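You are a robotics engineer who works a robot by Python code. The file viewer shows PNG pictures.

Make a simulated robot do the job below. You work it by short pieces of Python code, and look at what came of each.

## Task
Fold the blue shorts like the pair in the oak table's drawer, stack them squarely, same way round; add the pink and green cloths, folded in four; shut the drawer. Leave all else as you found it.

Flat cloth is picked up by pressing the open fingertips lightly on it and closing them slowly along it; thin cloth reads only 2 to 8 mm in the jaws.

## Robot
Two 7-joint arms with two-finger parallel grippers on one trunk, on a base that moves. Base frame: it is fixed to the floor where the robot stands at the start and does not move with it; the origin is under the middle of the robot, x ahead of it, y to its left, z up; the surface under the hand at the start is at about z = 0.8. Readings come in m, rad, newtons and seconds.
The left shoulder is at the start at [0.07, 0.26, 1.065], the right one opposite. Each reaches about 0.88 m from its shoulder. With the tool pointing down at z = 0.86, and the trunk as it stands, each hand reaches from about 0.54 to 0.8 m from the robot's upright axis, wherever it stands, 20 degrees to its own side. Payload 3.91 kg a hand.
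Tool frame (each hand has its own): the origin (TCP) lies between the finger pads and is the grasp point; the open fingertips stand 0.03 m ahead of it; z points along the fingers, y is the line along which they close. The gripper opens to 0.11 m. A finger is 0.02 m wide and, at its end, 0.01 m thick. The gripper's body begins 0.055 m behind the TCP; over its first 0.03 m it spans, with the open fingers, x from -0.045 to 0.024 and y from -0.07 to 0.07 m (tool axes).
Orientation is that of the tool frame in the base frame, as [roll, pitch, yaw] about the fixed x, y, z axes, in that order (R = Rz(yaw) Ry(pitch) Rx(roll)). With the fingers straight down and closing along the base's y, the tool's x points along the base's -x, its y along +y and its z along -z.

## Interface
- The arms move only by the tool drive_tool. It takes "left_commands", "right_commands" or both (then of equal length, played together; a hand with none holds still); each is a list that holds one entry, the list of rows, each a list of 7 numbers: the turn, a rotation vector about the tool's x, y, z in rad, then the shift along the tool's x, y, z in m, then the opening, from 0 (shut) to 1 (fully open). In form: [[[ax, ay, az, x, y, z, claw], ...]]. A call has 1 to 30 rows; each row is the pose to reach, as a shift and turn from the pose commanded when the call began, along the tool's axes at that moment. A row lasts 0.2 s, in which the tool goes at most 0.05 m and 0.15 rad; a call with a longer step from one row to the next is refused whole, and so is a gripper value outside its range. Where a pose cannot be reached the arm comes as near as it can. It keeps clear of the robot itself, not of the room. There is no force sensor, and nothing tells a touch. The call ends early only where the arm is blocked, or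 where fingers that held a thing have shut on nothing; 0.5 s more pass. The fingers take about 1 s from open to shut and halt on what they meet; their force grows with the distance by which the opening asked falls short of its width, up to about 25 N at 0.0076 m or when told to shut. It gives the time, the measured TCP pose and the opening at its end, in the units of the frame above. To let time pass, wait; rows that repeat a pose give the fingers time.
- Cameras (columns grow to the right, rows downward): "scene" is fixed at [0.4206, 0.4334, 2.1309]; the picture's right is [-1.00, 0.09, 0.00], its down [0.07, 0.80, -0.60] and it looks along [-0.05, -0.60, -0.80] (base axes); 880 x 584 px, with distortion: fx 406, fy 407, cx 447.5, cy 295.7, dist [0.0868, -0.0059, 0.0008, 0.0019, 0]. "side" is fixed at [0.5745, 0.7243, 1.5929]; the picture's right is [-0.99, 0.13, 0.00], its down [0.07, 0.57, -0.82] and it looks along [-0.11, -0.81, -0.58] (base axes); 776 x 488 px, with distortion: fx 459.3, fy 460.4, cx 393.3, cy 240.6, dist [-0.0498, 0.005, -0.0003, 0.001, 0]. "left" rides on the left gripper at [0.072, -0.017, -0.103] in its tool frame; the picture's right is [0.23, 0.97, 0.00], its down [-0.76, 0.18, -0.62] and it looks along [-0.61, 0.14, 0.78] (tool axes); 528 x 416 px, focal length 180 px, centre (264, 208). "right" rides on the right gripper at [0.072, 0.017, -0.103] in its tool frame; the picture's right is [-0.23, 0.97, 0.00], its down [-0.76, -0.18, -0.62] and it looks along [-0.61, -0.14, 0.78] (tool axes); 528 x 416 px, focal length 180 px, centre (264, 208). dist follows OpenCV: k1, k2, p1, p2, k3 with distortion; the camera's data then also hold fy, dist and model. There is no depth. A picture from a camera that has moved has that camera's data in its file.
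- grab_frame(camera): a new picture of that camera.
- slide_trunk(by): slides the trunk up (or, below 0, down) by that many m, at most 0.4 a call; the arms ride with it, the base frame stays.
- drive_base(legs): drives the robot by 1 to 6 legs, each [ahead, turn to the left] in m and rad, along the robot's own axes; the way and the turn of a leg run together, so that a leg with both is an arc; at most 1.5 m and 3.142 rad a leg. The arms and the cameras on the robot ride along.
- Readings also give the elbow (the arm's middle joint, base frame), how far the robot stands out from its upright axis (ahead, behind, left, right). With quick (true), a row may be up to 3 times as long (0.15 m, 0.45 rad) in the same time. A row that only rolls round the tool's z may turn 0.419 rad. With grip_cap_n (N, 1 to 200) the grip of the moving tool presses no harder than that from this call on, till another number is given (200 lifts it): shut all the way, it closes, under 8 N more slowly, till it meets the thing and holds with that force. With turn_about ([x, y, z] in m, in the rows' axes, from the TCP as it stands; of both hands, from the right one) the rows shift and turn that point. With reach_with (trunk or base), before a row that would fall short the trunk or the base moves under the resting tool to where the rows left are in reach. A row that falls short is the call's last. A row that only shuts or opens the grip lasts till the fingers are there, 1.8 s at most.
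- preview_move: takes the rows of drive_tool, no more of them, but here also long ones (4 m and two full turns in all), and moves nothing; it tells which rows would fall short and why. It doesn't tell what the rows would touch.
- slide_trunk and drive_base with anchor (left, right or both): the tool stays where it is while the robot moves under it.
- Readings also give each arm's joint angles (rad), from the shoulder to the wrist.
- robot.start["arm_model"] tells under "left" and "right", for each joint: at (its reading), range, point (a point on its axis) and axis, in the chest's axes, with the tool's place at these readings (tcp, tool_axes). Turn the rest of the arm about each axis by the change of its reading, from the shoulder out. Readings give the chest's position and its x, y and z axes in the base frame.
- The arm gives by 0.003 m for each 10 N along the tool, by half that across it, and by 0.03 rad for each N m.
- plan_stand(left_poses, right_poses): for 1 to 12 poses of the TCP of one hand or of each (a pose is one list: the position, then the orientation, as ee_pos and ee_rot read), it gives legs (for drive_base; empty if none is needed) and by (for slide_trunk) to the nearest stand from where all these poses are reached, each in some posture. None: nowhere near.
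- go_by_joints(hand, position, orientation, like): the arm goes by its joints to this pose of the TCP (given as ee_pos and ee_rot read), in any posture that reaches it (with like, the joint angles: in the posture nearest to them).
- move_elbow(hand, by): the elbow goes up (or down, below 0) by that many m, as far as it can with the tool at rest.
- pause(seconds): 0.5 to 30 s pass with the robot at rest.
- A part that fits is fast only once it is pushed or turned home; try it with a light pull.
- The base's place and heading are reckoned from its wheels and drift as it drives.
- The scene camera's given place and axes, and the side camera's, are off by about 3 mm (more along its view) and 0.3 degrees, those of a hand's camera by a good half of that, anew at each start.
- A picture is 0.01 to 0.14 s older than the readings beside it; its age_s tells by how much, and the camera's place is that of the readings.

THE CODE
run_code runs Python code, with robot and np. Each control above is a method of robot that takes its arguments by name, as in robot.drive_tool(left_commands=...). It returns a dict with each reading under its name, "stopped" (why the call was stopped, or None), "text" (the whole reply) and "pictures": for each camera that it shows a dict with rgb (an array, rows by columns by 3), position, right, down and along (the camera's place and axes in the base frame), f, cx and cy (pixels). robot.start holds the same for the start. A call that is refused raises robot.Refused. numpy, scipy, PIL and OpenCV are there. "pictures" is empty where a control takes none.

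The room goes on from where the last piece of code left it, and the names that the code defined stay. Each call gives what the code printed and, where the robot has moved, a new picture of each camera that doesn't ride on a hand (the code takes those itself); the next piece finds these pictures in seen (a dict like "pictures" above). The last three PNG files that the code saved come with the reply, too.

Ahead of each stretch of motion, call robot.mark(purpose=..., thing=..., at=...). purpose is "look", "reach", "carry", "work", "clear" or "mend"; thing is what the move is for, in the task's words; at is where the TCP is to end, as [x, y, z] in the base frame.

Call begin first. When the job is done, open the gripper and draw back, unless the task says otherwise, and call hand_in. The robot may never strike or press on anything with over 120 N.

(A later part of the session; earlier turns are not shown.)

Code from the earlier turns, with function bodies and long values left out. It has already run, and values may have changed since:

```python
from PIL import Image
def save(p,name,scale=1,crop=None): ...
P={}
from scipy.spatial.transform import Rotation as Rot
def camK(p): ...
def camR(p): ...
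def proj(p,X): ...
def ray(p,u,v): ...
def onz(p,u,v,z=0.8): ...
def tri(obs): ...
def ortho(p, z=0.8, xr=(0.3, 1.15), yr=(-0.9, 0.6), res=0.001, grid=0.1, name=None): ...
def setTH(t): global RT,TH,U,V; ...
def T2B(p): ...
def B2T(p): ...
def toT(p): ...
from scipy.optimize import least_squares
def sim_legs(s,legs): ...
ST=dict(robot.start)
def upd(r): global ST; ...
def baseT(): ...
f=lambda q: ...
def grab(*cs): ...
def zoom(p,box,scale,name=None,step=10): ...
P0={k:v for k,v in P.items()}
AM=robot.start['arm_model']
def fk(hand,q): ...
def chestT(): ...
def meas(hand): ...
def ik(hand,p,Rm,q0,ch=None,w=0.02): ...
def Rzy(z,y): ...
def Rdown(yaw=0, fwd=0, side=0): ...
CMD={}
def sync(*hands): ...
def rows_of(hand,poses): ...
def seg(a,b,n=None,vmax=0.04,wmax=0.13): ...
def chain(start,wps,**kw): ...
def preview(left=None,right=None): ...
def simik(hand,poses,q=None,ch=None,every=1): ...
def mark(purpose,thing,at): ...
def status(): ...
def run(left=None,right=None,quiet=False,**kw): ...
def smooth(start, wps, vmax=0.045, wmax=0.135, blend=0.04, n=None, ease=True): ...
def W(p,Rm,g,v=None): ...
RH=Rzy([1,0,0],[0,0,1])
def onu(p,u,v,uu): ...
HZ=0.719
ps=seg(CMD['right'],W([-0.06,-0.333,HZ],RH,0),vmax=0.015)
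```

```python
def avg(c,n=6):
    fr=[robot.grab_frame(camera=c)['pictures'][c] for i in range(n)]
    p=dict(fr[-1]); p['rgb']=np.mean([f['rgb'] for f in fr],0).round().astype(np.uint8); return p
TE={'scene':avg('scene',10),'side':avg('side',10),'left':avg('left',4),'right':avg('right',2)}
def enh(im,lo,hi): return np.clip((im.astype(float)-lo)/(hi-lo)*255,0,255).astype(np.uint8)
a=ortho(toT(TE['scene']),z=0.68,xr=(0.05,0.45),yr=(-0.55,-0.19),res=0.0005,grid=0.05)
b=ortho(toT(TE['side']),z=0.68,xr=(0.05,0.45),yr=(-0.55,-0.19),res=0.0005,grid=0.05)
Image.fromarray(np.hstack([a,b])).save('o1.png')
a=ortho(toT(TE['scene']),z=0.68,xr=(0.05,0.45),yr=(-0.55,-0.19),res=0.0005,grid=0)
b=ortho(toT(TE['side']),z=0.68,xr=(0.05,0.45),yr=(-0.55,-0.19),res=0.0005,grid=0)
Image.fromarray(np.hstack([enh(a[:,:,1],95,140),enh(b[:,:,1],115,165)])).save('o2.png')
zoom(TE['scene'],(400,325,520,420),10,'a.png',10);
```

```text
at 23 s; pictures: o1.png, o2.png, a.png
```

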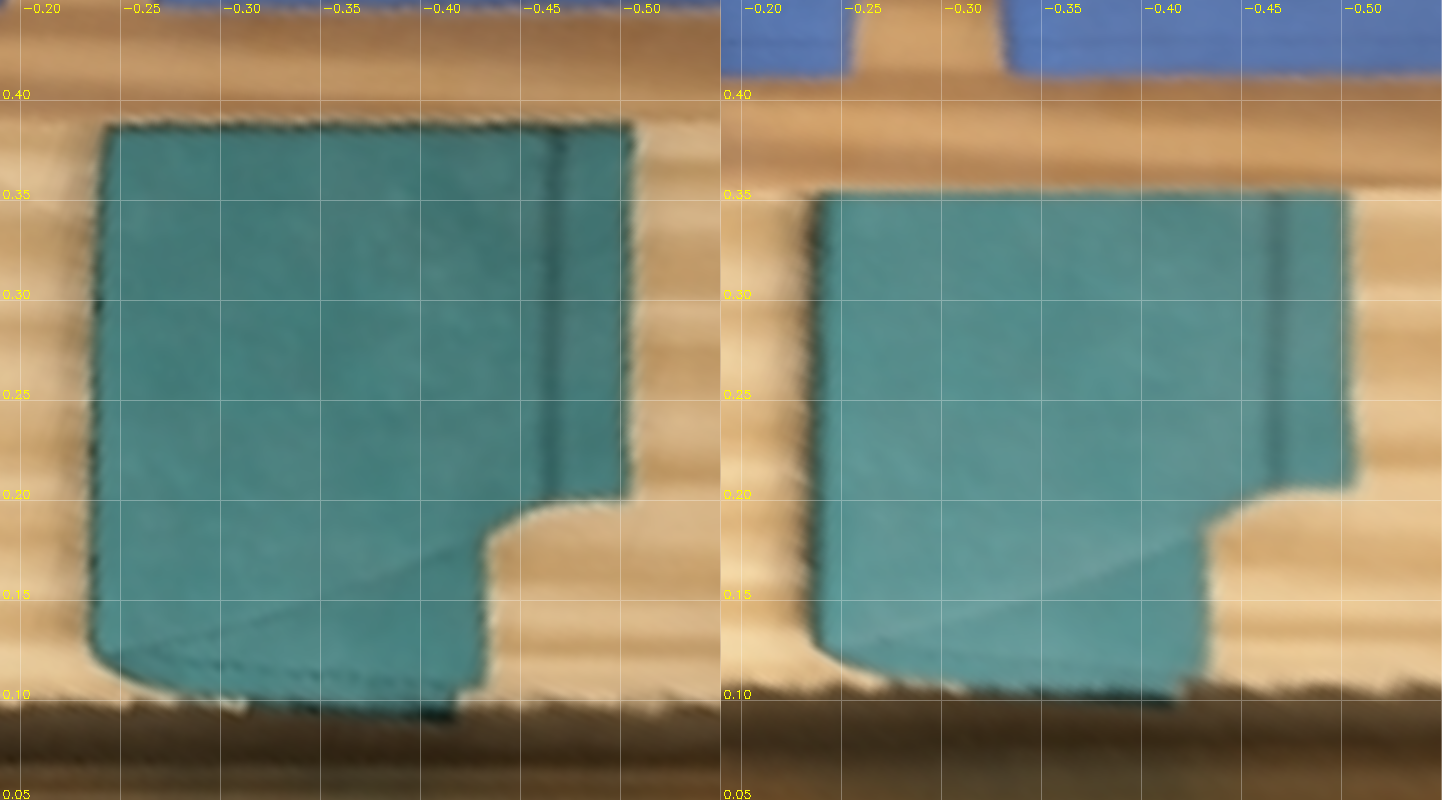

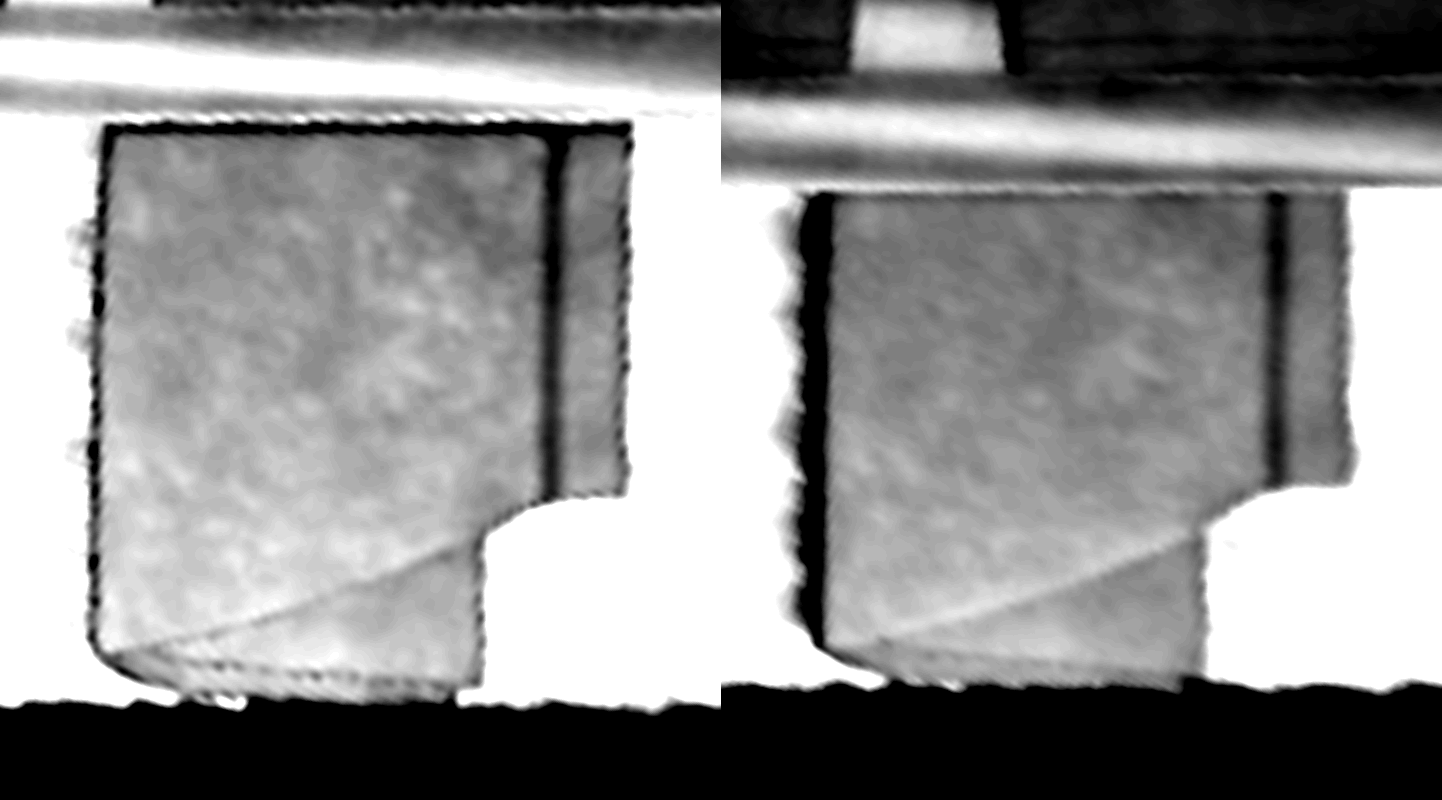

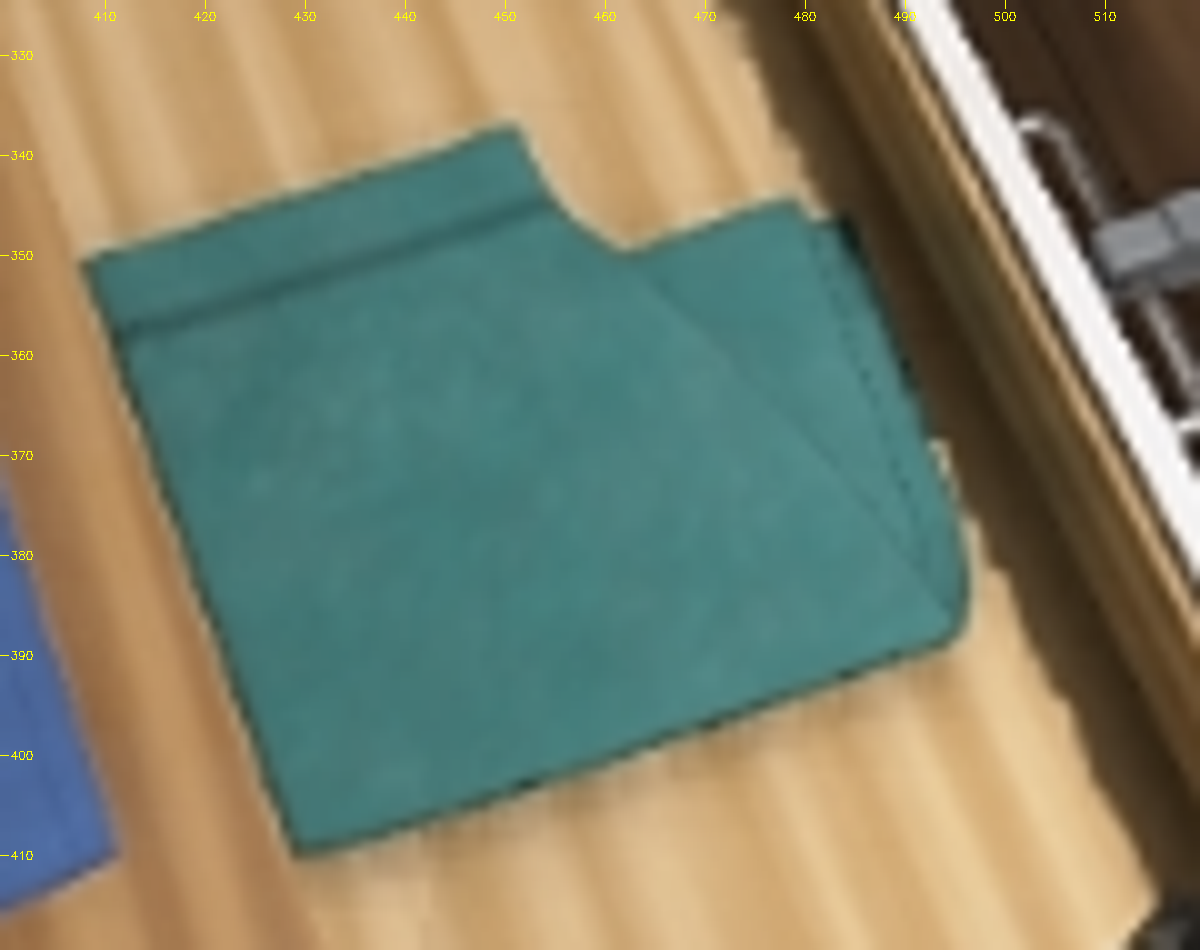

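```python
import time
def rod(ax,th):
    K=np.array([[0,-ax[2],ax[1]],[ax[2],0,-ax[0]],[-ax[1],ax[0],0]])
    return np.eye(3)+np.sin(th)[...,None,None]*K+(1-np.cos(th))[...,None,None]*(K@K)
def bfk(hand,Q):
    m=AM[hand]; sh=Q.shape[:-1]; Rm=np.broadcast_to(np.eye(3),sh+(3,3)); t=np.zeros(sh+(3,)); pts=[]
    for i in range(7):
        ax=np.array(m['axis'][i]); ax=ax/np.linalg.norm(ax); p=np.array(m['point'][i])
        pts.append(Rm@p+t); d=rod(ax,Q[...,i]-m['at'][i])
        t=t+np.einsum('...ij,...j->...i',Rm,p-d@p); Rm=Rm@d
    return Rm@np.array(m['tcp'])+t, Rm@np.array(m['tool_axes']).T, np.stack(pts,-2)
def spheres(hand,Q):
    p,Rm,pts=bfk(hand,Q); S=[];r=[]
    def L(a,b,ts,rs):
        for t,rr in zip(ts,rs): S.append(a+(b-a)*t); r.append(rr)
    L(pts[...,1,:],pts[...,3,:],[0,.25,.5,.75,1],[.07,.06,.05,.05,.065])
    L(pts[...,3,:],pts[...,4,:],[.33,.66,1],[.045,.045,.055])
    S.append(pts[...,5,:]);r.append(.055)
    sg=-1 if hand=='left' else 1
    for o,rr in [([0,0,-0.13],.04),([-0.01,0.04,-0.08],.04),([-0.01,-0.04,-0.08],.04),([0.075,0.017*sg,-0.108],.025),([0,0,-0.015],.025)]:
        S.append(p+Rm@np.array(o)); r.append(rr)
    return p,Rm,np.stack(S,-2),np.array(r)
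def boxd(S,lo,hi):
    d=np.maximum(np.array(lo)-S,S-np.array(hi)); return np.linalg.norm(np.maximum(d,0),axis=-1)+np.minimum(d.max(-1),0)
RNG=np.array(AM['left']['range'])
def plan(frames,b0,bl,bh,q0=None,clear=0.035,seed=0,nfev=60,verbose=True,drawer_u=None):
    # frames: list of {hand:(tip position, R desired, weights about tool x,y,z [1/rad])}
    K=len(frames); rs=np.random.RandomState(seed)
    q0=q0 or {'left':np.array(AM['left']['at']),'right':np.array(AM['right']['at'])}
    x0=np.r_[np.clip(b0,np.array(bl)+1e-6,np.array(bh)-1e-6),np.tile(np.r_[q0['left'],q0['right']],K)]
    lo=np.r_[bl,np.tile(RNG[:,0]+0.1,2*K)]; hi=np.r_[bh,np.tile(RNG[:,1]-0.1,2*K)]; x0=np.clip(x0,lo+1e-7,hi-1e-7)
    def F(X,info=False):
        b=X[:,:4]; Q=X[:,4:].reshape(len(X),K,2,7); Rb=rod([0,0,1],b[:,2]); c=np.stack([b[:,0],b[:,1],b[:,3]],1)
        res=[];SS=[];inf={}
        for k,h in enumerate(['left','right']):
            p,Rm,S,r=spheres(h,Q[:,:,k]); SS.append(S)
            pw=np.einsum('nij,nkj->nki',Rb,p)+c[:,None]; Rw=Rb[:,None]@Rm; Sw=np.einsum('nij,nksj->nksi',Rb,S)+c[:,None,None]
            tip=pw+0.03*Rw[...,2]
            for i,f in enumerate(frames):
                if h in f:
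                    P_,Rd,w=f[h]; res.append(30*(tip[:,i]-P_))
                    e=Rot.from_matrix(Rd.T@Rw[:,i]).as_rotvec(); res.append(e*np.array(w))
            res.append(20*np.maximum(0,clear*0.6-(boxd(S[:,:,2:],[-0.07,-0.19,-0.235],[0.12,0.19,0.08])-r[2:])).reshape(len(X),-1))
            res.append(20*np.maximum(0,clear*0.6-(boxd(S[:,:,2:],[-0.08,-0.07,0.08],[0.13,0.07,0.32])-r[2:])).reshape(len(X),-1))
            res.append(20*np.maximum(0,0.02-(boxd(Sw[:,:,:-1],[0.4,-2,0.6],[1.1,2,0.8])-r[:-1])).reshape(len(X),-1))
            res.append(20*np.maximum(0,Sw[...,0]+r-1.02).reshape(len(X),-1))
            if drawer_u is not None: res.append(20*np.maximum(0,0.01-(boxd(Sw[:,:,:-1],[drawer_u,-0.7,0.66],[drawer_u+0.035,0.03,0.775])-r[:-1])).reshape(len(X),-1))
            res.append(0.03*(Q[:,:,k,:6]-np.array(AM[h]['at'])[:6]).reshape(len(X),-1))
            res.append(0.5*np.maximum(0,0.55-Q[:,:,k,3]).reshape(len(X),-1))
            inf[h]=(tip[0],Rw[0],Sw[0])
        D=np.linalg.norm(SS[0][:,:,:,None]-SS[1][:,:,None],axis=-1)-r[:,None]-r[None]
        res.append(20*np.maximum(0,clear-D).reshape(len(X),-1))
        if K>1: res.append(0.08*np.diff(Q,axis=1).reshape(len(X),-1))
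        if info: return inf,D[0].min((1,2)),Q[0]
        return np.concatenate(res,1)
    def J(x):
        X=np.vstack([x,x+1e-5*np.eye(len(x))]); f=F(X); return ((f[1:]-f[0])/1e-5).T
    s=least_squares(lambda x:F(x[None])[0],x0,jac=J,bounds=(lo,hi),max_nfev=nfev)
    inf,D,Q=F(s.x[None],True)
    if verbose:
        print('cost %.3f base'%s.cost,np.round(s.x[:4],3),'arm gap',np.round(D,3))
        for h,k in (('left',0),('right',1)):
            for i,f in enumerate(frames):
                if h in f: print(' ',h,i,'err %.3f'%np.linalg.norm(inf[h][0][i]-f[h][0]),'z',np.round(inf[h][1][i][:,2],2),'y',np.round(inf[h][1][i][:,1],2),'q',np.round(Q[i,k],2))
    return s,inf,Q
def fold1(far,near,flipf=False,flipn=False):
    fr=[]
    for a in np.radians([0,45,90,135,180]):
        w=[3,0.35,0.5] if a==0 else [0.35,0.35,0.4]
        fr.append({far:(np.array([0.915,-0.186-0.185*np.cos(a),0.803+0.15*np.sin(a)]),Rdown(0,20)@(np.diag([-1,-1,1.]) if flipf else np.eye(3)),w),
                   near:(np.array([0.48,-0.186-0.30*np.cos(a),0.803+0.245*np.sin(a)]),Rdown()@(np.diag([-1,-1,1.]) if flipn else np.eye(3)),w)})
    return fr
t0=time.time()
for far,near,b0 in [('left','right',[0.12,-0.1,-0.3,1.15]),('right','left',[0.12,-0.3,0.3,1.15])]:
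  for umax in (0.02,0.2):
    print(far,'far, umax',umax)
    plan(fold1(far,near),b0,[-0.2,-0.6,-0.9,1.04],[umax,0.2,0.9,1.4],nfev=40)
print(time.time()-t0)
```

```text
left far, umax 0.02
cost 0.454 base [ 0.02   0.009 -0.754  1.064] arm gap [0.203 0.227 0.107 0.054 0.143]
  left 0 err 0.009 z [ 0.75 -0.24 -0.62] y [0.55 0.76 0.36] q [ 1.31  0.08 -0.67  0.25 -0.07 -0.77  0.41]
  left 1 err 0.000 z [ 0.65 -0.31 -0.7 ] y [ 0.2   0.95 -0.24] q [ 1.58  0.32 -1.21  0.47 -0.9  -0.56  2.01]
  left 2 err 0.000 z [ 0.52 -0.15 -0.84] y [ 0.07  0.99 -0.13] q [ 1.89  0.43 -1.97  0.58 -1.21  0.04  2.46]
  left 3 err 0.000 z [ 0.39 -0.04 -0.92] y [ 0.02  1.   -0.03] q [ 2.01  0.63 -2.3   0.86 -1.17  0.25  2.56]
  left 4 err 0.000 z [ 0.34  0.   -0.94] y [0. 1. 0.] q [ 1.87  0.75 -2.32  0.95 -1.04  0.19  2.59]
  right 0 err 0.000 z [ 0.16 -0.   -0.99] y [0.01 1.   0.  ] q [ 1.78 -0.05 -2.05  0.91 -1.14  0.43  1.86]
  right 1 err 0.000 z [ 0.18 -0.01 -0.98] y [ 0.01  1.   -0.01] q [ 2.12 -0.11 -1.96  1.06 -1.27  0.61  2.05]
  right 2 err 0.000 z [ 0.25  0.12 -0.96] y [-0.02  0.99  0.11] q [ 2.3  -0.27 -1.7   1.22 -1.19  0.67  2.5 ]
  right 3 err 0.001 z [ 0.36  0.63 -0.69] y [-0.22  0.77  0.59] q [ 1.89 -0.3  -1.51  1.56 -0.71  0.16  2.8 ]
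  right 4 err 0.007 z [ 0.65  0.69 -0.32] y [-0.72  0.7   0.05] q [ 0.87 -0.3  -1.54  1.65 -0.32 -0.57  1.06]
left far, umax 0.2
cost 0.093 base [ 0.193  0.072 -0.768  1.086] arm gap [0.195 0.246 0.206 0.073 0.116]
  left 0 err 0.001 z [ 0.69 -0.03 -0.73] y [0.06 1.   0.02] q [ 1.3  -0.08 -0.91  0.43 -0.44 -1.27  1.66]
  left 1 err 0.000 z [ 0.44 -0.19 -0.88] y [ 0.1   0.98 -0.16] q [ 1.71  0.1  -1.51  0.53 -1.37 -0.35  2.65]
  left 2 err 0.000 z [ 0.28 -0.08 -0.96] y [ 0.12  0.99 -0.05] q [ 2.02  0.36 -2.07  1.08 -1.37  0.25  2.9 ]
  left 3 err 0.000 z [ 0.18 -0.05 -0.98] y [ 0.15  0.99 -0.02] q [ 2.06  0.71 -2.08  1.47 -1.37  0.2   2.9 ]
  left 4 err 0.000 z [ 0.19 -0.03 -0.98] y [ 0.12  0.99 -0.  ] q [ 1.78  0.89 -1.9   1.59 -1.35 -0.06  2.9 ]
  right 0 err 0.000 z [ 0.01 -0.   -1.  ] y [ 0.01  1.   -0.  ] q [ 1.84  0.34 -2.07  1.45 -1.19  0.3   1.91]
  right 1 err 0.000 z [ 0.03 -0.01 -1.  ] y [ 0.01  1.   -0.01] q [ 2.16  0.29 -1.9   1.65 -1.37  0.52  2.14]
  right 2 err 0.000 z [ 0.01  0.01 -1.  ] y [-0.01  1.    0.01] q [ 2.3   0.02 -1.57  1.81 -1.37  0.71  2.66]
  right 3 err 0.000 z [-0.05  0.29 -0.96] y [-0.21  0.93  0.29] q [ 2.03 -0.3  -1.35  1.81 -1.21  0.52  2.9 ]
  right 4 err 0.000 z [ 0.07  0.63 -0.77] y [-0.04  0.78  0.63] q [ 1.35 -0.3  -1.58  1.92 -1.   -0.14  2.9 ]
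right far, umax 0.02
cost 0.393 base [ 0.02  -0.454  0.89   1.073] arm gap [0.133 0.075 0.134 0.231 0.266]
  left 0 err 0.006 z [ 0.86 -0.39 -0.33] y [0.5  0.8  0.34] q [ 0.75 -0.3  -1.66  1.74  0.02 -0.88  0.46]
  left 1 err 0.000 z [ 0.44 -0.55 -0.71] y [ 0.23  0.83 -0.5 ] q [ 1.89 -0.3  -1.52  1.55 -0.74  0.16  2.64]
  left 2 err 0.000 z [ 0.33 -0.11 -0.94] y [ 0.02  0.99 -0.1 ] q [ 2.26 -0.27 -1.75  1.17 -1.08  0.63  2.36]
  left 3 err 0.000 z [ 0.31  0.04 -0.95] y [-0.02  1.    0.04] q [ 2.09 -0.18 -2.09  0.92 -1.03  0.64  1.98]
  left 4 err 0.000 z [ 0.3   0.12 -0.95] y [-0.03  0.99  0.11] q [ 1.74 -0.19 -2.22  0.7  -0.9   0.46  1.8 ]
  right 0 err 0.000 z [ 0.35  0.   -0.94] y [-0.  1.  0.] q [ 1.83  0.85 -2.19  0.96 -1.12  0.08  2.6 ]
  right 1 err 0.000 z [ 0.4   0.05 -0.92] y [-0.02  1.    0.05] q [ 1.99  0.73 -2.22  0.87 -1.23  0.14  2.6 ]
  right 2 err 0.000 z [ 0.52  0.17 -0.84] y [-0.08  0.98  0.15] q [ 1.93  0.49 -2.17  0.64 -1.12  0.14  2.63]
  right 3 err 0.000 z [ 0.64  0.38 -0.67] y [-0.22  0.92  0.32] q [ 1.66  0.39 -1.71  0.48 -0.83 -0.23  2.41]
  right 4 err 0.007 z [ 0.65  0.53 -0.55] y [-0.25  0.83  0.5 ] q [ 1.33  0.29 -1.05  0.27 -0.37 -0.34  1.83]
right far, umax 0.2
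cost 0.277 base [ 0.134 -0.457  0.669  1.111] arm gap [0.156 0.119 0.191 0.235 0.251]
  left 0 err 0.003 z [ 0.67 -0.4  -0.62] y [0.67 0.67 0.3 ] q [ 1.13 -0.3  -1.69  2.08 -1.15 -1.15  1.93]
  left 1 err 0.000 z [ 0.13 -0.45 -0.88] y [ 0.22  0.88 -0.42] q [ 1.89 -0.1  -1.45  1.92 -1.04  0.24  2.9 ]
  left 2 err 0.000 z [ 0.04 -0.02 -1.  ] y [ 0.01  1.   -0.02] q [ 2.26  0.06 -1.71  1.74 -1.29  0.64  2.64]
  left 3 err 0.000 z [ 0.05  0.04 -1.  ] y [-0.02  1.    0.04] q [ 2.15  0.3  -2.04  1.58 -1.26  0.49  2.16]
  left 4 err 0.000 z [ 0.06  0.05 -1.  ] y [-0.01  1.    0.04] q [ 1.84  0.35 -2.21  1.39 -1.03  0.28  1.97]
  right 0 err 0.000 z [ 0.33  0.   -0.94] y [0. 1. 0.] q [ 1.73  0.63 -2.02  1.28 -1.18 -0.1   2.9 ]
  right 1 err 0.000 z [ 0.37  0.03 -0.93] y [-0.    1.    0.03] q [ 1.87  0.52 -1.96  1.19 -1.33 -0.03  2.9 ]
  right 2 err 0.000 z [ 0.49  0.18 -0.85] y [-0.08  0.98  0.17] q [ 1.87  0.28 -1.96  0.96 -1.19 -0.05  2.9 ]
  right 3 err 0.001 z [ 0.59  0.43 -0.69] y [-0.22  0.9   0.37] q [ 1.61  0.16 -1.65  0.75 -0.86 -0.38  2.63]
  right 4 err 0.003 z [ 0.61  0.52 -0.59] y [-0.28  0.85  0.45] q [ 1.27  0.   -1.16  0.42 -0.36 -0.5   1.9 ]
2.702246904373169
at 23 s; pictures: none, as the robot has not moved
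```

```python
Lq=toT(TE['left'])
for nm,uv,z in [('baseboard a',(377,222),0),('baseboard b',(527,53),0),('leg gray',(370,143),0),('leg other',(422,161),0),('leg oak',(258,141.5),0),('leg gray2',(270,145),0),('other table corner',(469,249),0.8),('other table',(527,211),0.8),('other table',(527,267),0.8)]:
    print(nm,onz(Lq,*uv,z))
a=ortho(Lq,z=0.0,xr=(-0.4,1.1),yr=(-0.8,1.8),res=0.002,grid=0.2,name='o1.png')
ortho(toT(P0['left']),z=0.8,xr=(0.0,1.1),yr=(-0.4,1.8),res=0.002,grid=0.2,name='o2.png');
```

```text
baseboard a [0.8774 1.2038 0.    ]
baseboard b [-0.2068  1.1988  0.    ]
leg gray [0.3332 0.7563 0.    ]
leg other [0.3468 1.1451 0.    ]
leg oak [0.4973 0.1083 0.    ]
leg gray2 [0.4988 0.183  0.    ]
other table corner [0.356  0.6281 0.8   ]
other table [0.2311 0.6286 0.8   ]
other table [0.3749 0.8514 0.8   ]
at 23 s; pictures: o1.png, o2.png
```

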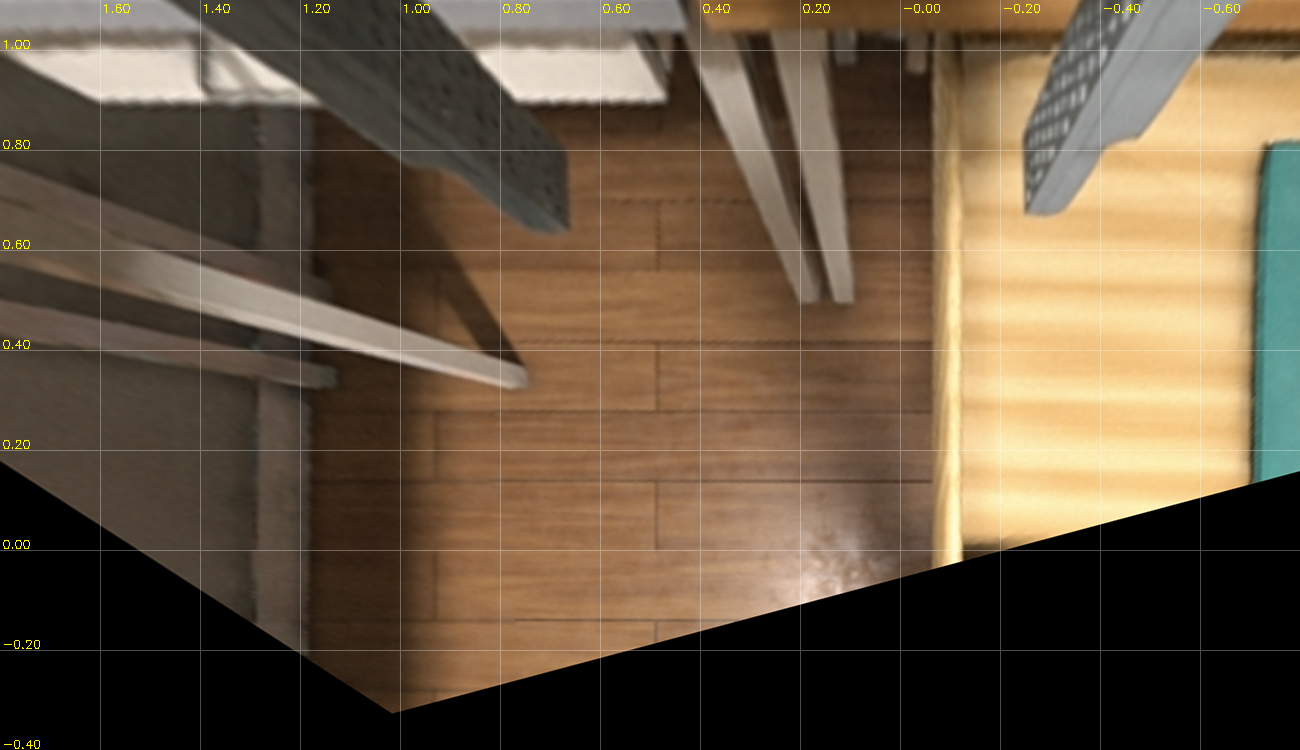

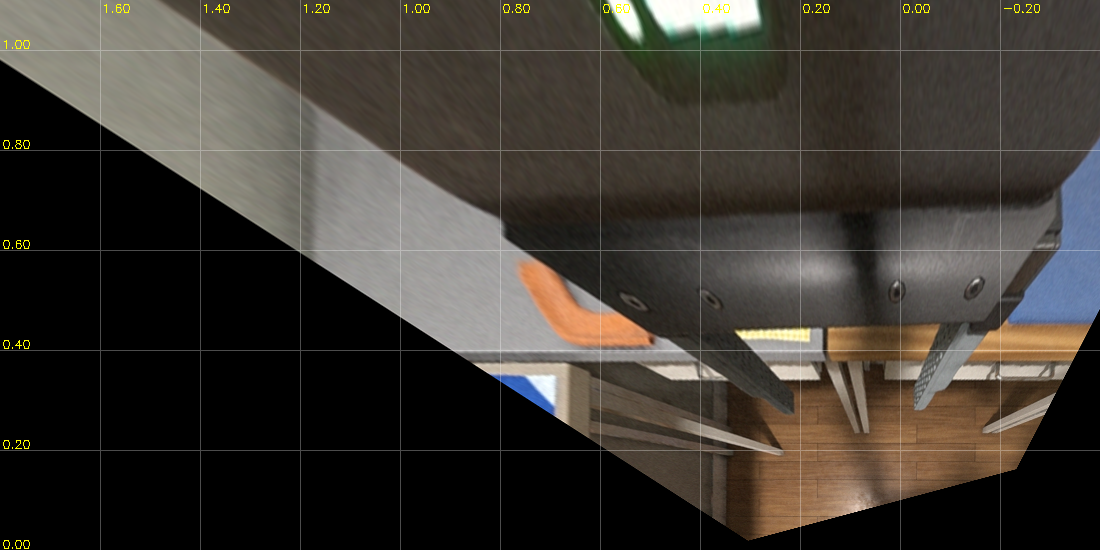

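```python
def tryp(**kw):
    t=preview(**kw)['text']; print(max(len(v) for v in kw.values()),t); return 'every row' in t
a=seg(CMD['right'],W([-0.05,-0.333,HZ],RH,0),vmax=0.01)
cands=[]
for mid in ([W([-0.095,-0.335,HZ],RH,0.4),W([-0.085,-0.38,0.83],RH,0.5),W([0.10,-0.44,0.93],Rdown(0,50),0.55),W([0.2,-0.42,0.97],Rdown(0,5),0.55)],
            [W([-0.095,-0.335,HZ],RH,0.4),W([-0.07,-0.40,0.86],Rdown(0,90)@Rot.from_euler('z',40,degrees=True).as_matrix(),0.5),W([0.10,-0.44,0.93],Rdown(0,50),0.55),W([0.2,-0.42,0.97],Rdown(0,5),0.55)],
            [W([-0.095,-0.335,HZ],RH,0.4),W([-0.085,-0.36,0.85],RH,0.5),W([0.15,-0.40,0.90],Rdown(0,80),0.55),W([0.2,-0.42,0.97],Rdown(0,5),0.55)]):
    ps=a+smooth(a[-1],mid,blend=0.02); tryp(right=ps); simik('right',ps,every=6); cands.append(mid)
print(RH, Rdown(0,90))
```

```text
26 right hand would fall short: row 7, 8, 9, 10, 11, 12, 13, 14, 15, 16, 17, 18, 19, 20, 21, 22, 23, 24, 25, 26 (row 7: joint 4 at its end (1 is at the shoulder); short by 0.03 m and 0.0 rad; another posture of the arm reaches the last pose; with reach_with the robot looks for a place from which the rows are in reach)
0 [-0.03  -0.333  0.719] [-0.32  0.31 -1.19  2.18  1.21  0.1   1.31] err 0.000 [-0.38 -0.55  0.71]
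6 [-0.085 -0.377  0.823] [-1.04 -0.21 -0.28  2.48  0.    0.15  1.22] err 0.027 [-0.58 -0.39  0.85]
12 [ 0.001 -0.408  0.876] [-0.6   0.02 -0.23  2.48  0.15 -0.55  0.72] err 0.124 [-0.47 -0.41  0.74]
18 [ 0.089 -0.436  0.924] [ 0.4   0.07 -0.12  2.48  0.01 -1.98  0.23] err 0.073 [-0.1  -0.48  0.73]
24 [ 0.19  -0.422  0.966] [ 1.42  0.74 -1.97  2.48  1.44 -1.98  0.47] err 0.201 [-0.   -0.71  0.96]
25 [ 0.2  -0.42  0.97] [ 1.41  0.74 -1.97  2.48  1.44 -1.98  0.48] err 0.226 [-0.   -0.71  0.96]
25 right hand would fall short: row 9, 10, 11, 12, 13, 14, 15, 16, 17, 18, 19, 20, 21, 22, 23, 24, 25 (row 9: joint 4 at its end (1 is at the shoulder); short by 0.022 m and 0.122 rad; another posture of the arm reaches the last pose; with reach_with the robot looks for a place from which the rows are in reach)
0 [-0.03  -0.333  0.719] [-0.32  0.31 -1.19  2.18  1.21  0.1   1.31] err 0.000 [-0.38 -0.55  0.71]
6 [-0.086 -0.36   0.772] [-0.46  0.38 -1.29  2.43  1.22  0.22  0.79] err 0.000 [-0.42 -0.58  0.74]
12 [-0.028 -0.41   0.877] [-0.8  -0.12 -0.28  2.48  0.16 -0.18  0.22] err 0.108 [-0.53 -0.35  0.8 ]
18 [ 0.107 -0.439  0.933] [ 0.45 -0.37  0.33  2.48 -0.51 -1.98  0.03] err 0.064 [-0.1  -0.33  0.76]
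24 [ 0.2  -0.42  0.97] [ 0.45 -0.05  0.01  1.98 -0.1  -1.98  0.13] err 0.221 [-0.08 -0.48  0.74]
30 right hand would fall short: row 7, 8, 9, 10, 11, 12, 13, 14, 15, 16, 17, 18, 19, 20, 21, 22, 23, 24, 25, 26, 27, 28, 29, 30 (row 7: joint 4 at its end (1 is at the shoulder); short by 0.026 m and 0.0 rad; another posture of the arm reaches the last pose; with reach_with the robot looks for a place from which the rows are in reach)
0 [-0.03  -0.333  0.719] [-0.32  0.31 -1.19  2.18  1.21  0.1   1.31] err 0.000 [-0.38 -0.55  0.71]
6 [-0.087 -0.355  0.825] [-1.06 -0.25 -0.36  2.48  0.    0.15  1.14] err 0.022 [-0.58 -0.37  0.86]
12 [ 0.021 -0.378  0.873] [-0.58 -0.37 -0.2   2.48  0.   -0.35  0.44] err 0.059 [-0.45 -0.33  0.76]
18 [ 0.138 -0.398  0.897] [-0.01 -0.37 -0.14  2.48  0.4  -0.99 -0.61] err 0.018 [-0.25 -0.32  0.71]
24 [ 0.177 -0.411  0.938] [ 0.23 -0.37 -0.19  2.48  1.44 -1.17 -1.61] err 0.179 [-0.17 -0.32  0.73]
29 [ 0.2  -0.42  0.97] [ 2.43 -0.37  2.54  1.75  0.89  0.6  -2.76] err 0.019 [-0.02 -0.34  1.32]
[[0. 0. 1.]
 [1. 0. 0.]
 [0. 1. 0.]] [[-0.  0.  1.]
 [ 0.  1.  0.]
 [-1.  0. -0.]]
at 23 s; pictures: scene, side
```

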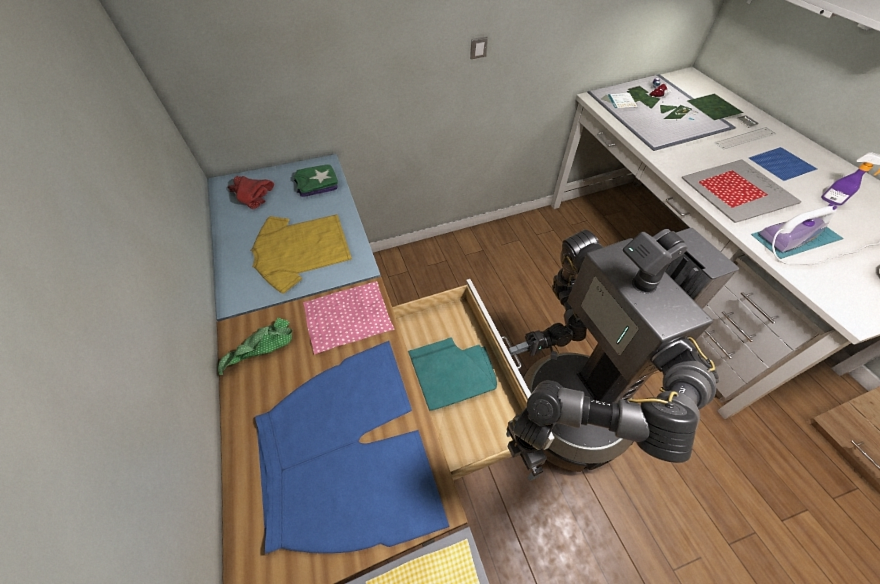

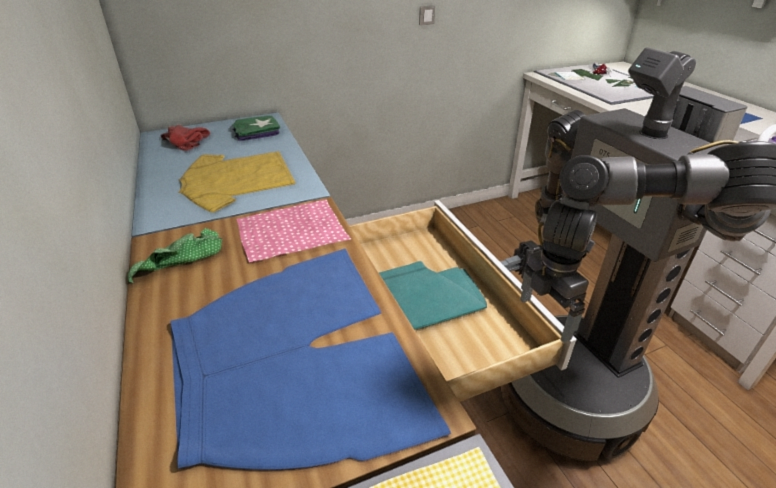

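```python
for flipf in (False,True):
    q0={'left':np.array(AM['left']['at'])-(np.array([0,0,0,0,0,0,np.pi]) if flipf else 0),'right':np.array(AM['right']['at'])}
    s,inf,Q=plan(fold1('left','right',flipf=flipf),[0.17,0.11,-0.75,1.08],[-0.2,0.10,-1.1,1.06],[0.185,0.3,0.0,1.4],q0=q0,nfev=80)
def base_clear(path,du):
    # min distances: column to drawer, base disc to table legs
    col=np.array([[x,y] for x in np.linspace(-0.21,-0.055,4) for y in np.linspace(-0.13,0.13,7)])
    c,s_=np.cos(path[:,2]),np.sin(path[:,2])
    X=path[:,0,None]+c[:,None]*col[:,0]-s_[:,None]*col[:,1]; Y=path[:,1,None]+s_[:,None]*col[:,0]+c[:,None]*col[:,1]
    Sx=np.stack([X,Y,0*X],-1)
    d=np.minimum(boxd(Sx,[du+0.036,-0.695,-1],[0.5,0.028,1]),boxd(Sx,[du-0.007,-0.41,-1],[0.5,-0.255,1])).min(1)
    d=np.minimum(d,boxd(Sx,[0.395,-2,-1],[1,2,1]).min(1))
    lg=np.array([[0.49,0.107],[0.49,0.145],[0.49,0.183],[0.49,-0.767],[0.49,-0.85],[0.33,0.74]])
    d2=np.linalg.norm(path[:,None,:2]-lg,axis=-1).min(1)-0.285
    return d,d2
def plan_base(s0,goal,du,n=3,init=None,margin=0.05,reg=0.02):
    def f(x):
        p=sim_legs(s0,x.reshape(-1,2)); d,d2=base_clear(p,du)
        return np.r_[30*(p[-1]-goal)*[1,1,0.5],3*np.maximum(0,margin-d),3*np.maximum(0,0.02-d2),reg*x[1::2],reg*2*x[::2]]
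    s=least_squares(f,np.array(init,float).ravel()); legs=s.x.reshape(-1,2); p=sim_legs(s0,legs); d,d2=base_clear(p,du)
    print('legs',np.round(legs,3).tolist(),'end',np.round(p[-1],3),'clear col %.3f legs %.3f'%(d.min(),d2.min()),'max heading %.2f'%p[:,2].max())
    return [[float(a),float(b)] for a,b in legs],p
lg,p=plan_base([-0.62,-0.215,0.03],[0.18,0.11,-0.8],-0.04,init=[[0.2,0.8],[0.6,-0.8],[0.1,-0.8]])
print((p[:,1]+0.63*np.sin(p[:,2]+0.42)).max())
```

```text
cost 0.098 base [ 0.185  0.1   -0.923  1.06 ] arm gap [0.157 0.211 0.184 0.064 0.091]
  left 0 err 0.001 z [ 0.71 -0.08 -0.7 ] y [0.23 0.96 0.12] q [ 1.61 -0.1  -2.47  0.41 -1.09  0.03  2.9 ]
  left 1 err 0.000 z [ 0.4  -0.11 -0.91] y [ 0.08  0.99 -0.09] q [ 1.88  0.11 -2.28  0.54 -1.26  0.35  2.9 ]
  left 2 err 0.000 z [ 0.25  0.   -0.97] y [0.09 1.   0.03] q [ 2.13  0.39 -2.34  1.02 -1.37  0.46  2.9 ]
  left 3 err 0.000 z [ 0.16 -0.01 -0.99] y [0.15 0.99 0.01] q [ 2.24  0.8  -2.3   1.48 -1.37  0.31  2.9 ]
  left 4 err 0.000 z [ 0.16 -0.03 -0.99] y [ 0.15  0.99 -0.01] q [ 1.98  1.05 -2.09  1.64 -1.35  0.03  2.9 ]
  right 0 err 0.000 z [ 0.02 -0.   -1.  ] y [ 0.  1. -0.] q [ 1.9   0.04 -2.26  1.12 -1.05  0.58  1.78]
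  right 1 err 0.000 z [ 0.04 -0.02 -1.  ] y [ 0.01  1.   -0.02] q [ 2.24  0.03 -2.09  1.33 -1.22  0.73  1.94]
  right 2 err 0.000 z [ 0.03  0.01 -1.  ] y [-0.    1.    0.01] q [ 2.42 -0.11 -1.7   1.58 -1.27  0.82  2.42]
  right 3 err 0.000 z [ 0.09  0.28 -0.96] y [-0.14  0.95  0.26] q [ 2.19 -0.3  -1.41  1.8  -1.03  0.53  2.9 ]
  right 4 err 0.001 z [ 0.2   0.66 -0.72] y [-0.13  0.75  0.65] q [ 1.41 -0.3  -1.59  1.95 -0.88 -0.14  2.73]
cost 0.087 base [ 0.185  0.113 -0.983  1.06 ] arm gap [0.156 0.206 0.195 0.06  0.088]
  left 0 err 0.001 z [ 0.72 -0.07 -0.69] y [-0.17 -0.98 -0.08] q [ 1.62 -0.04 -2.47  0.44 -1.11  0.01 -0.14]
  left 1 err 0.000 z [ 0.41 -0.1  -0.91] y [-0.04 -0.99  0.09] q [ 1.93  0.19 -2.38  0.69 -1.2   0.38 -0.07]
  left 2 err 0.000 z [ 0.35 -0.   -0.94] y [-0. -1.  0.] q [ 2.2   0.48 -2.38  1.21 -1.32  0.33  0.01]
  left 3 err 0.000 z [ 0.32  0.02 -0.95] y [ 0.01 -1.   -0.02] q [ 2.33  0.82 -2.42  1.67 -1.34  0.14  0.1 ]
  left 4 err 0.000 z [ 0.31  0.03 -0.95] y [ 0.01 -1.   -0.02] q [ 2.2   1.   -2.47  1.81 -1.22 -0.08  0.13]
  right 0 err 0.000 z [ 0.04 -0.   -1.  ] y [ 0.  1. -0.] q [ 1.89 -0.07 -2.37  0.99 -0.96  0.69  1.76]
  right 1 err 0.000 z [ 0.05 -0.02 -1.  ] y [ 0.01  1.   -0.02] q [ 2.25 -0.07 -2.19  1.23 -1.12  0.82  1.91]
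  right 2 err 0.000 z [ 0.04  0.01 -1.  ] y [0.   1.   0.01] q [ 2.45 -0.15 -1.78  1.53 -1.18  0.86  2.37]
  right 3 err 0.000 z [ 0.13  0.27 -0.95] y [-0.12  0.96  0.26] q [ 2.23 -0.3  -1.44  1.81 -0.96  0.52  2.9 ]
  right 4 err 0.001 z [ 0.25  0.66 -0.71] y [-0.17  0.75  0.64] q [ 1.39 -0.3  -1.6   1.95 -0.87 -0.15  2.64]
legs [[-0.254, 0.715], [0.419, 0.298], [0.897, -1.843]] end [ 0.18  0.11 -0.8 ] clear col 0.031 legs 0.025 max heading 1.04
0.7112781267950479
at 23 s; pictures: none, as the robot has not moved
```

```python
mark('work',"the oak table's drawer",[-0.04,-0.333,HZ])
run(right=seg(CMD['right'],W([-0.046,-0.333,HZ],RH,0),vmax=0.009))
pr=meas('right')[0]; DU=pr[0]+0.005; print('handle at',DU)
mark('clear',"the oak table's drawer",[-0.3,-0.2,HZ])
run(right=[W([pr[0]-0.002,-0.333,HZ],RH,0.2),W([pr[0]-0.012,-0.333,HZ],RH,0.4),W([pr[0]-0.028,-0.333,HZ],RH,0.4),W([pr[0]-0.04,-0.333,HZ],RH,0.4)])
def drive(legs,**kw):
    cp0,cR0=baseT()[:2],baseT()[2]
    r=upd(robot.drive_base(legs=legs,**kw)); b=baseT()
    dR=Rot.from_euler('z',b[2]-cR0).as_matrix()
    for h in CMD:
        if kw.get('anchor') in (h,'both'): continue
        CMD[h][0]=dR@(CMD[h][0]-np.r_[cp0,0])+np.r_[b[:2],0]; CMD[h][1]=dR@CMD[h][1]
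    if r['stopped']: print(r['text'][:400])
    status(); return r
drive([[-0.27,0.68]])
grab()
zoom(P['left'],(0,0,528,416),2,'left.png',20);
ortho(toT(P['scene']),z=0.68,xr=(-0.1,0.5),yr=(-0.8,0.1),res=0.0007,name='o1.png');
```

```text
STOPPED stopped in row 3 (right hand): the held thing left the tool; the commanded pose is now the measured one
time: 24.3
left_ee_pos: [0.188, 0.1245, 0.9798]
left_ee_rot: [3.142, -0.002, -2.84]
left_opening: 0.11
left_joint angles: [2.241, 0.391, -2.234, 1.497, -1.251, 0.639, 2.573]
left_elbow: [-0.055, 0.178, 1.273]
right_ee_pos: [0.0451, -0.3341, 0.7207]
right_ee_rot: [1.573, 0.0, 1.84]
right_opening: 0.0
right_joint angles: [-0.353, 0.311, -1.204, 2.192, 1.206, 0.138, 1.302]
right_elbow: [-0.229, -0.641, 0.715]
right joints allow a turn about the tool's z of: [1.571, -4.189]
trunk travel left (down, up): [-0.575, 0.365]
robot x, y, heading: [-0.2897, -0.2959, 0.304]
stands out: [0.63, 0.28, 0.46, 0
left p=[0.2144 0.0697 0.9798] dp=[ 0.0006 -0.0004 -0.0009] drot=[0. 0. 0.] open=0.1100 q=[ 2.24  0.39 -2.23  1.5  -1.25  0.64  2.57]
right p=[-0.0458 -0.334   0.7207] dp=[ 0.0002 -0.001   0.0017] drot=[ 0.     0.002 -0.001] open=0.0000 q=[-0.35  0.31 -1.2   2.19  1.21  0.14  1.3 ]
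t=24.3 base=[-0.358 -0.208  0.033] chest z=1.065 stopped=stopped in row 3 (right hand): the held thing left the tool; the commanded pose is now the measured one
handle at -0.04082460800803672
left p=[0.2134 0.0699 0.9803] dp=[-0.0004 -0.0002 -0.0004] drot=[0. 0. 0.] open=0.1100 q=[ 2.24  0.39 -2.23  1.5  -1.25  0.64  2.57]
right p=[-0.0863 -0.333   0.717 ] dp=[-0.0005 -0.     -0.002 ] drot=[ 0.     0.    -0.001] open=0.0443 q=[-0.46  0.32 -1.22  2.18  1.19  0.25  1.31]
t=26.3 base=[-0.358 -0.208  0.033] chest z=1.065 stopped=None
left p=[-0.3318  0.2725  0.9805] dp=[-0.0006 -0.0035 -0.0002] drot=[ 0.001 -0.002 -0.001] open=0.1100 q=[ 2.24  0.39 -2.23  1.5  -1.25  0.64  2.57]
right p=[-0.3108 -0.2294  0.7171] dp=[-0.0021 -0.0036 -0.0019] drot=[-0.     0.    -0.003] open=0.0443 q=[-0.46  0.32 -1.22  2.18  1.19  0.25  1.31]
t=28.9 base=[-0.599 -0.301  0.717] chest z=1.065 stopped=None
at 29 s; pictures: scene, side, left.png, o1.png
```

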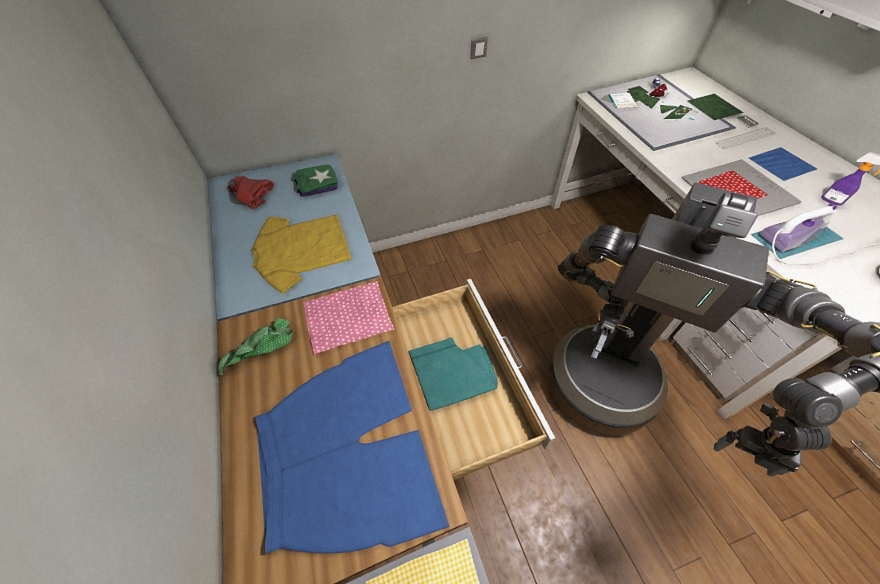

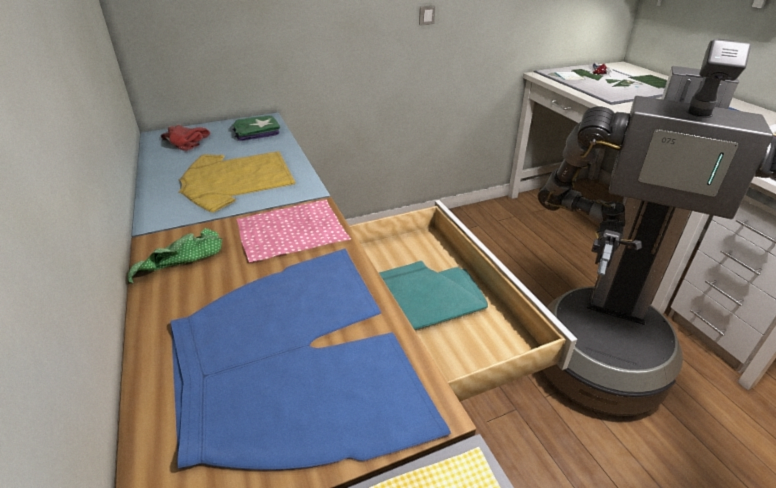

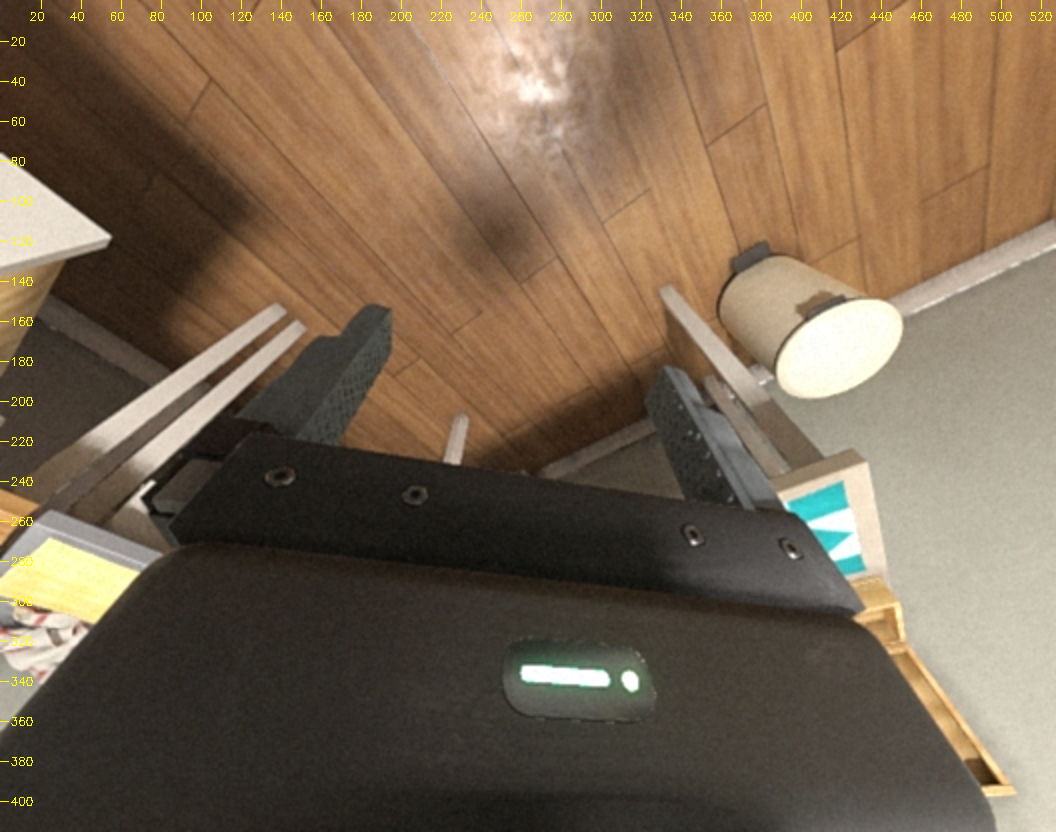

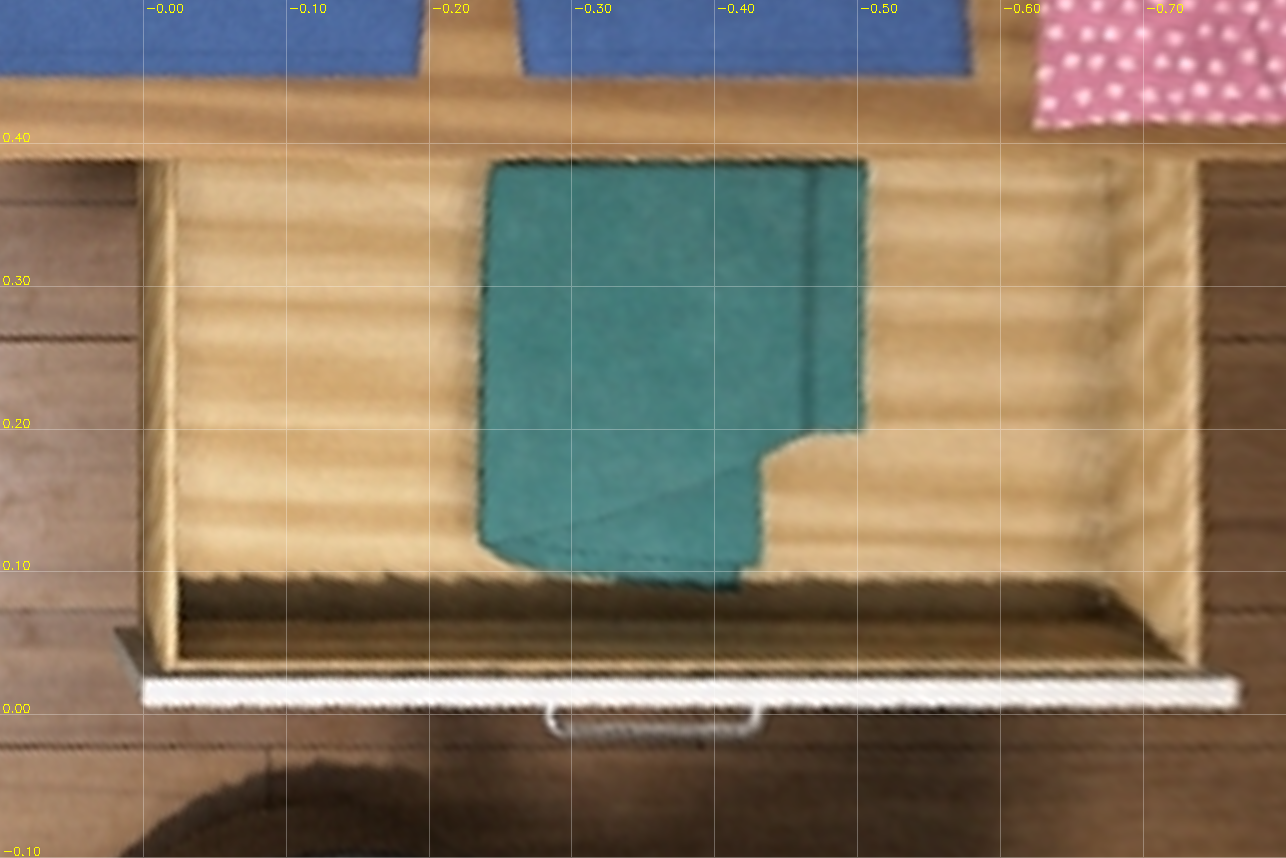

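```python
DU=-0.012
sync()
def rob(p,b=None):
    b=baseT() if b is None else b
    return Rot.from_euler('z',b[2]).as_matrix()@np.array(p,float)+[b[0],b[1],0]
hd=np.degrees(baseT()[2])
tp=rob([0.60,-0.22,0.96]); tR=Rdown(hd+48)
print(tp)
ps=smooth(CMD['right'],[W(rob([0.50,-0.17,0.76]),Rdown(hd,75)@Rot.from_euler('z',45,degrees=True).as_matrix(),0.45),W(rob([0.58,-0.2,0.88]),Rdown(hd+15,35),0.5),W(tp,tR,0.5)])
tryp(right=ps); simik('right',ps,every=5)
q,e,el=ik('right',tp,tR,[1.95,0.1,-2.2,1.25,-1.1,0.55,1.8]); print(q,e,el)
```

```text
[-0.0021 -0.0721  0.96  ]
23 right hand would fall short: row 14, 15, 16, 17, 18, 19, 20, 21, 22, 23 (row 14: the arm would meet the robot's body; short by 0.014 m and 0.105 rad; another posture of the arm reaches the last pose; with reach_with the robot looks for a place from which the rows are in reach)
0 [-0.304 -0.225  0.719] [-0.44  0.32 -1.21  2.2   1.19  0.21  1.27] err 0.000 [-0.43 -0.62  0.73]
5 [-0.146 -0.123  0.752] [ 0.    0.29 -0.97  2.26  1.15 -0.58  0.59] err 0.000 [-0.31 -0.5   0.69]
10 [-0.075 -0.087  0.813] [ 0.35  0.28 -0.72  2.29  1.1  -1.43 -0.03] err 0.000 [-0.21 -0.42  0.73]
15 [-0.03  -0.071  0.881] [ 0.55 -0.08 -0.09  2.06  0.17 -1.98 -0.29] err 0.029 [-0.26 -0.25  0.76]
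20 [-0.007 -0.072  0.945] [ 0.69 -0.04 -0.11  1.69  0.17 -1.98 -0.75] err 0.160 [-0.21 -0.25  0.79]
22 [-0.002 -0.072  0.96 ] [ 0.8  -0.02 -0.14  1.54  0.17 -1.98 -0.86] err 0.179 [-0.18 -0.24  0.82]
[ 2.1616  0.2879 -2.2147  1.3827 -1.2342  0.637   1.7477] 1.4365416566263108e-05 [-0.082  -0.307   1.2555]
at 29 s; pictures: scene, side
```

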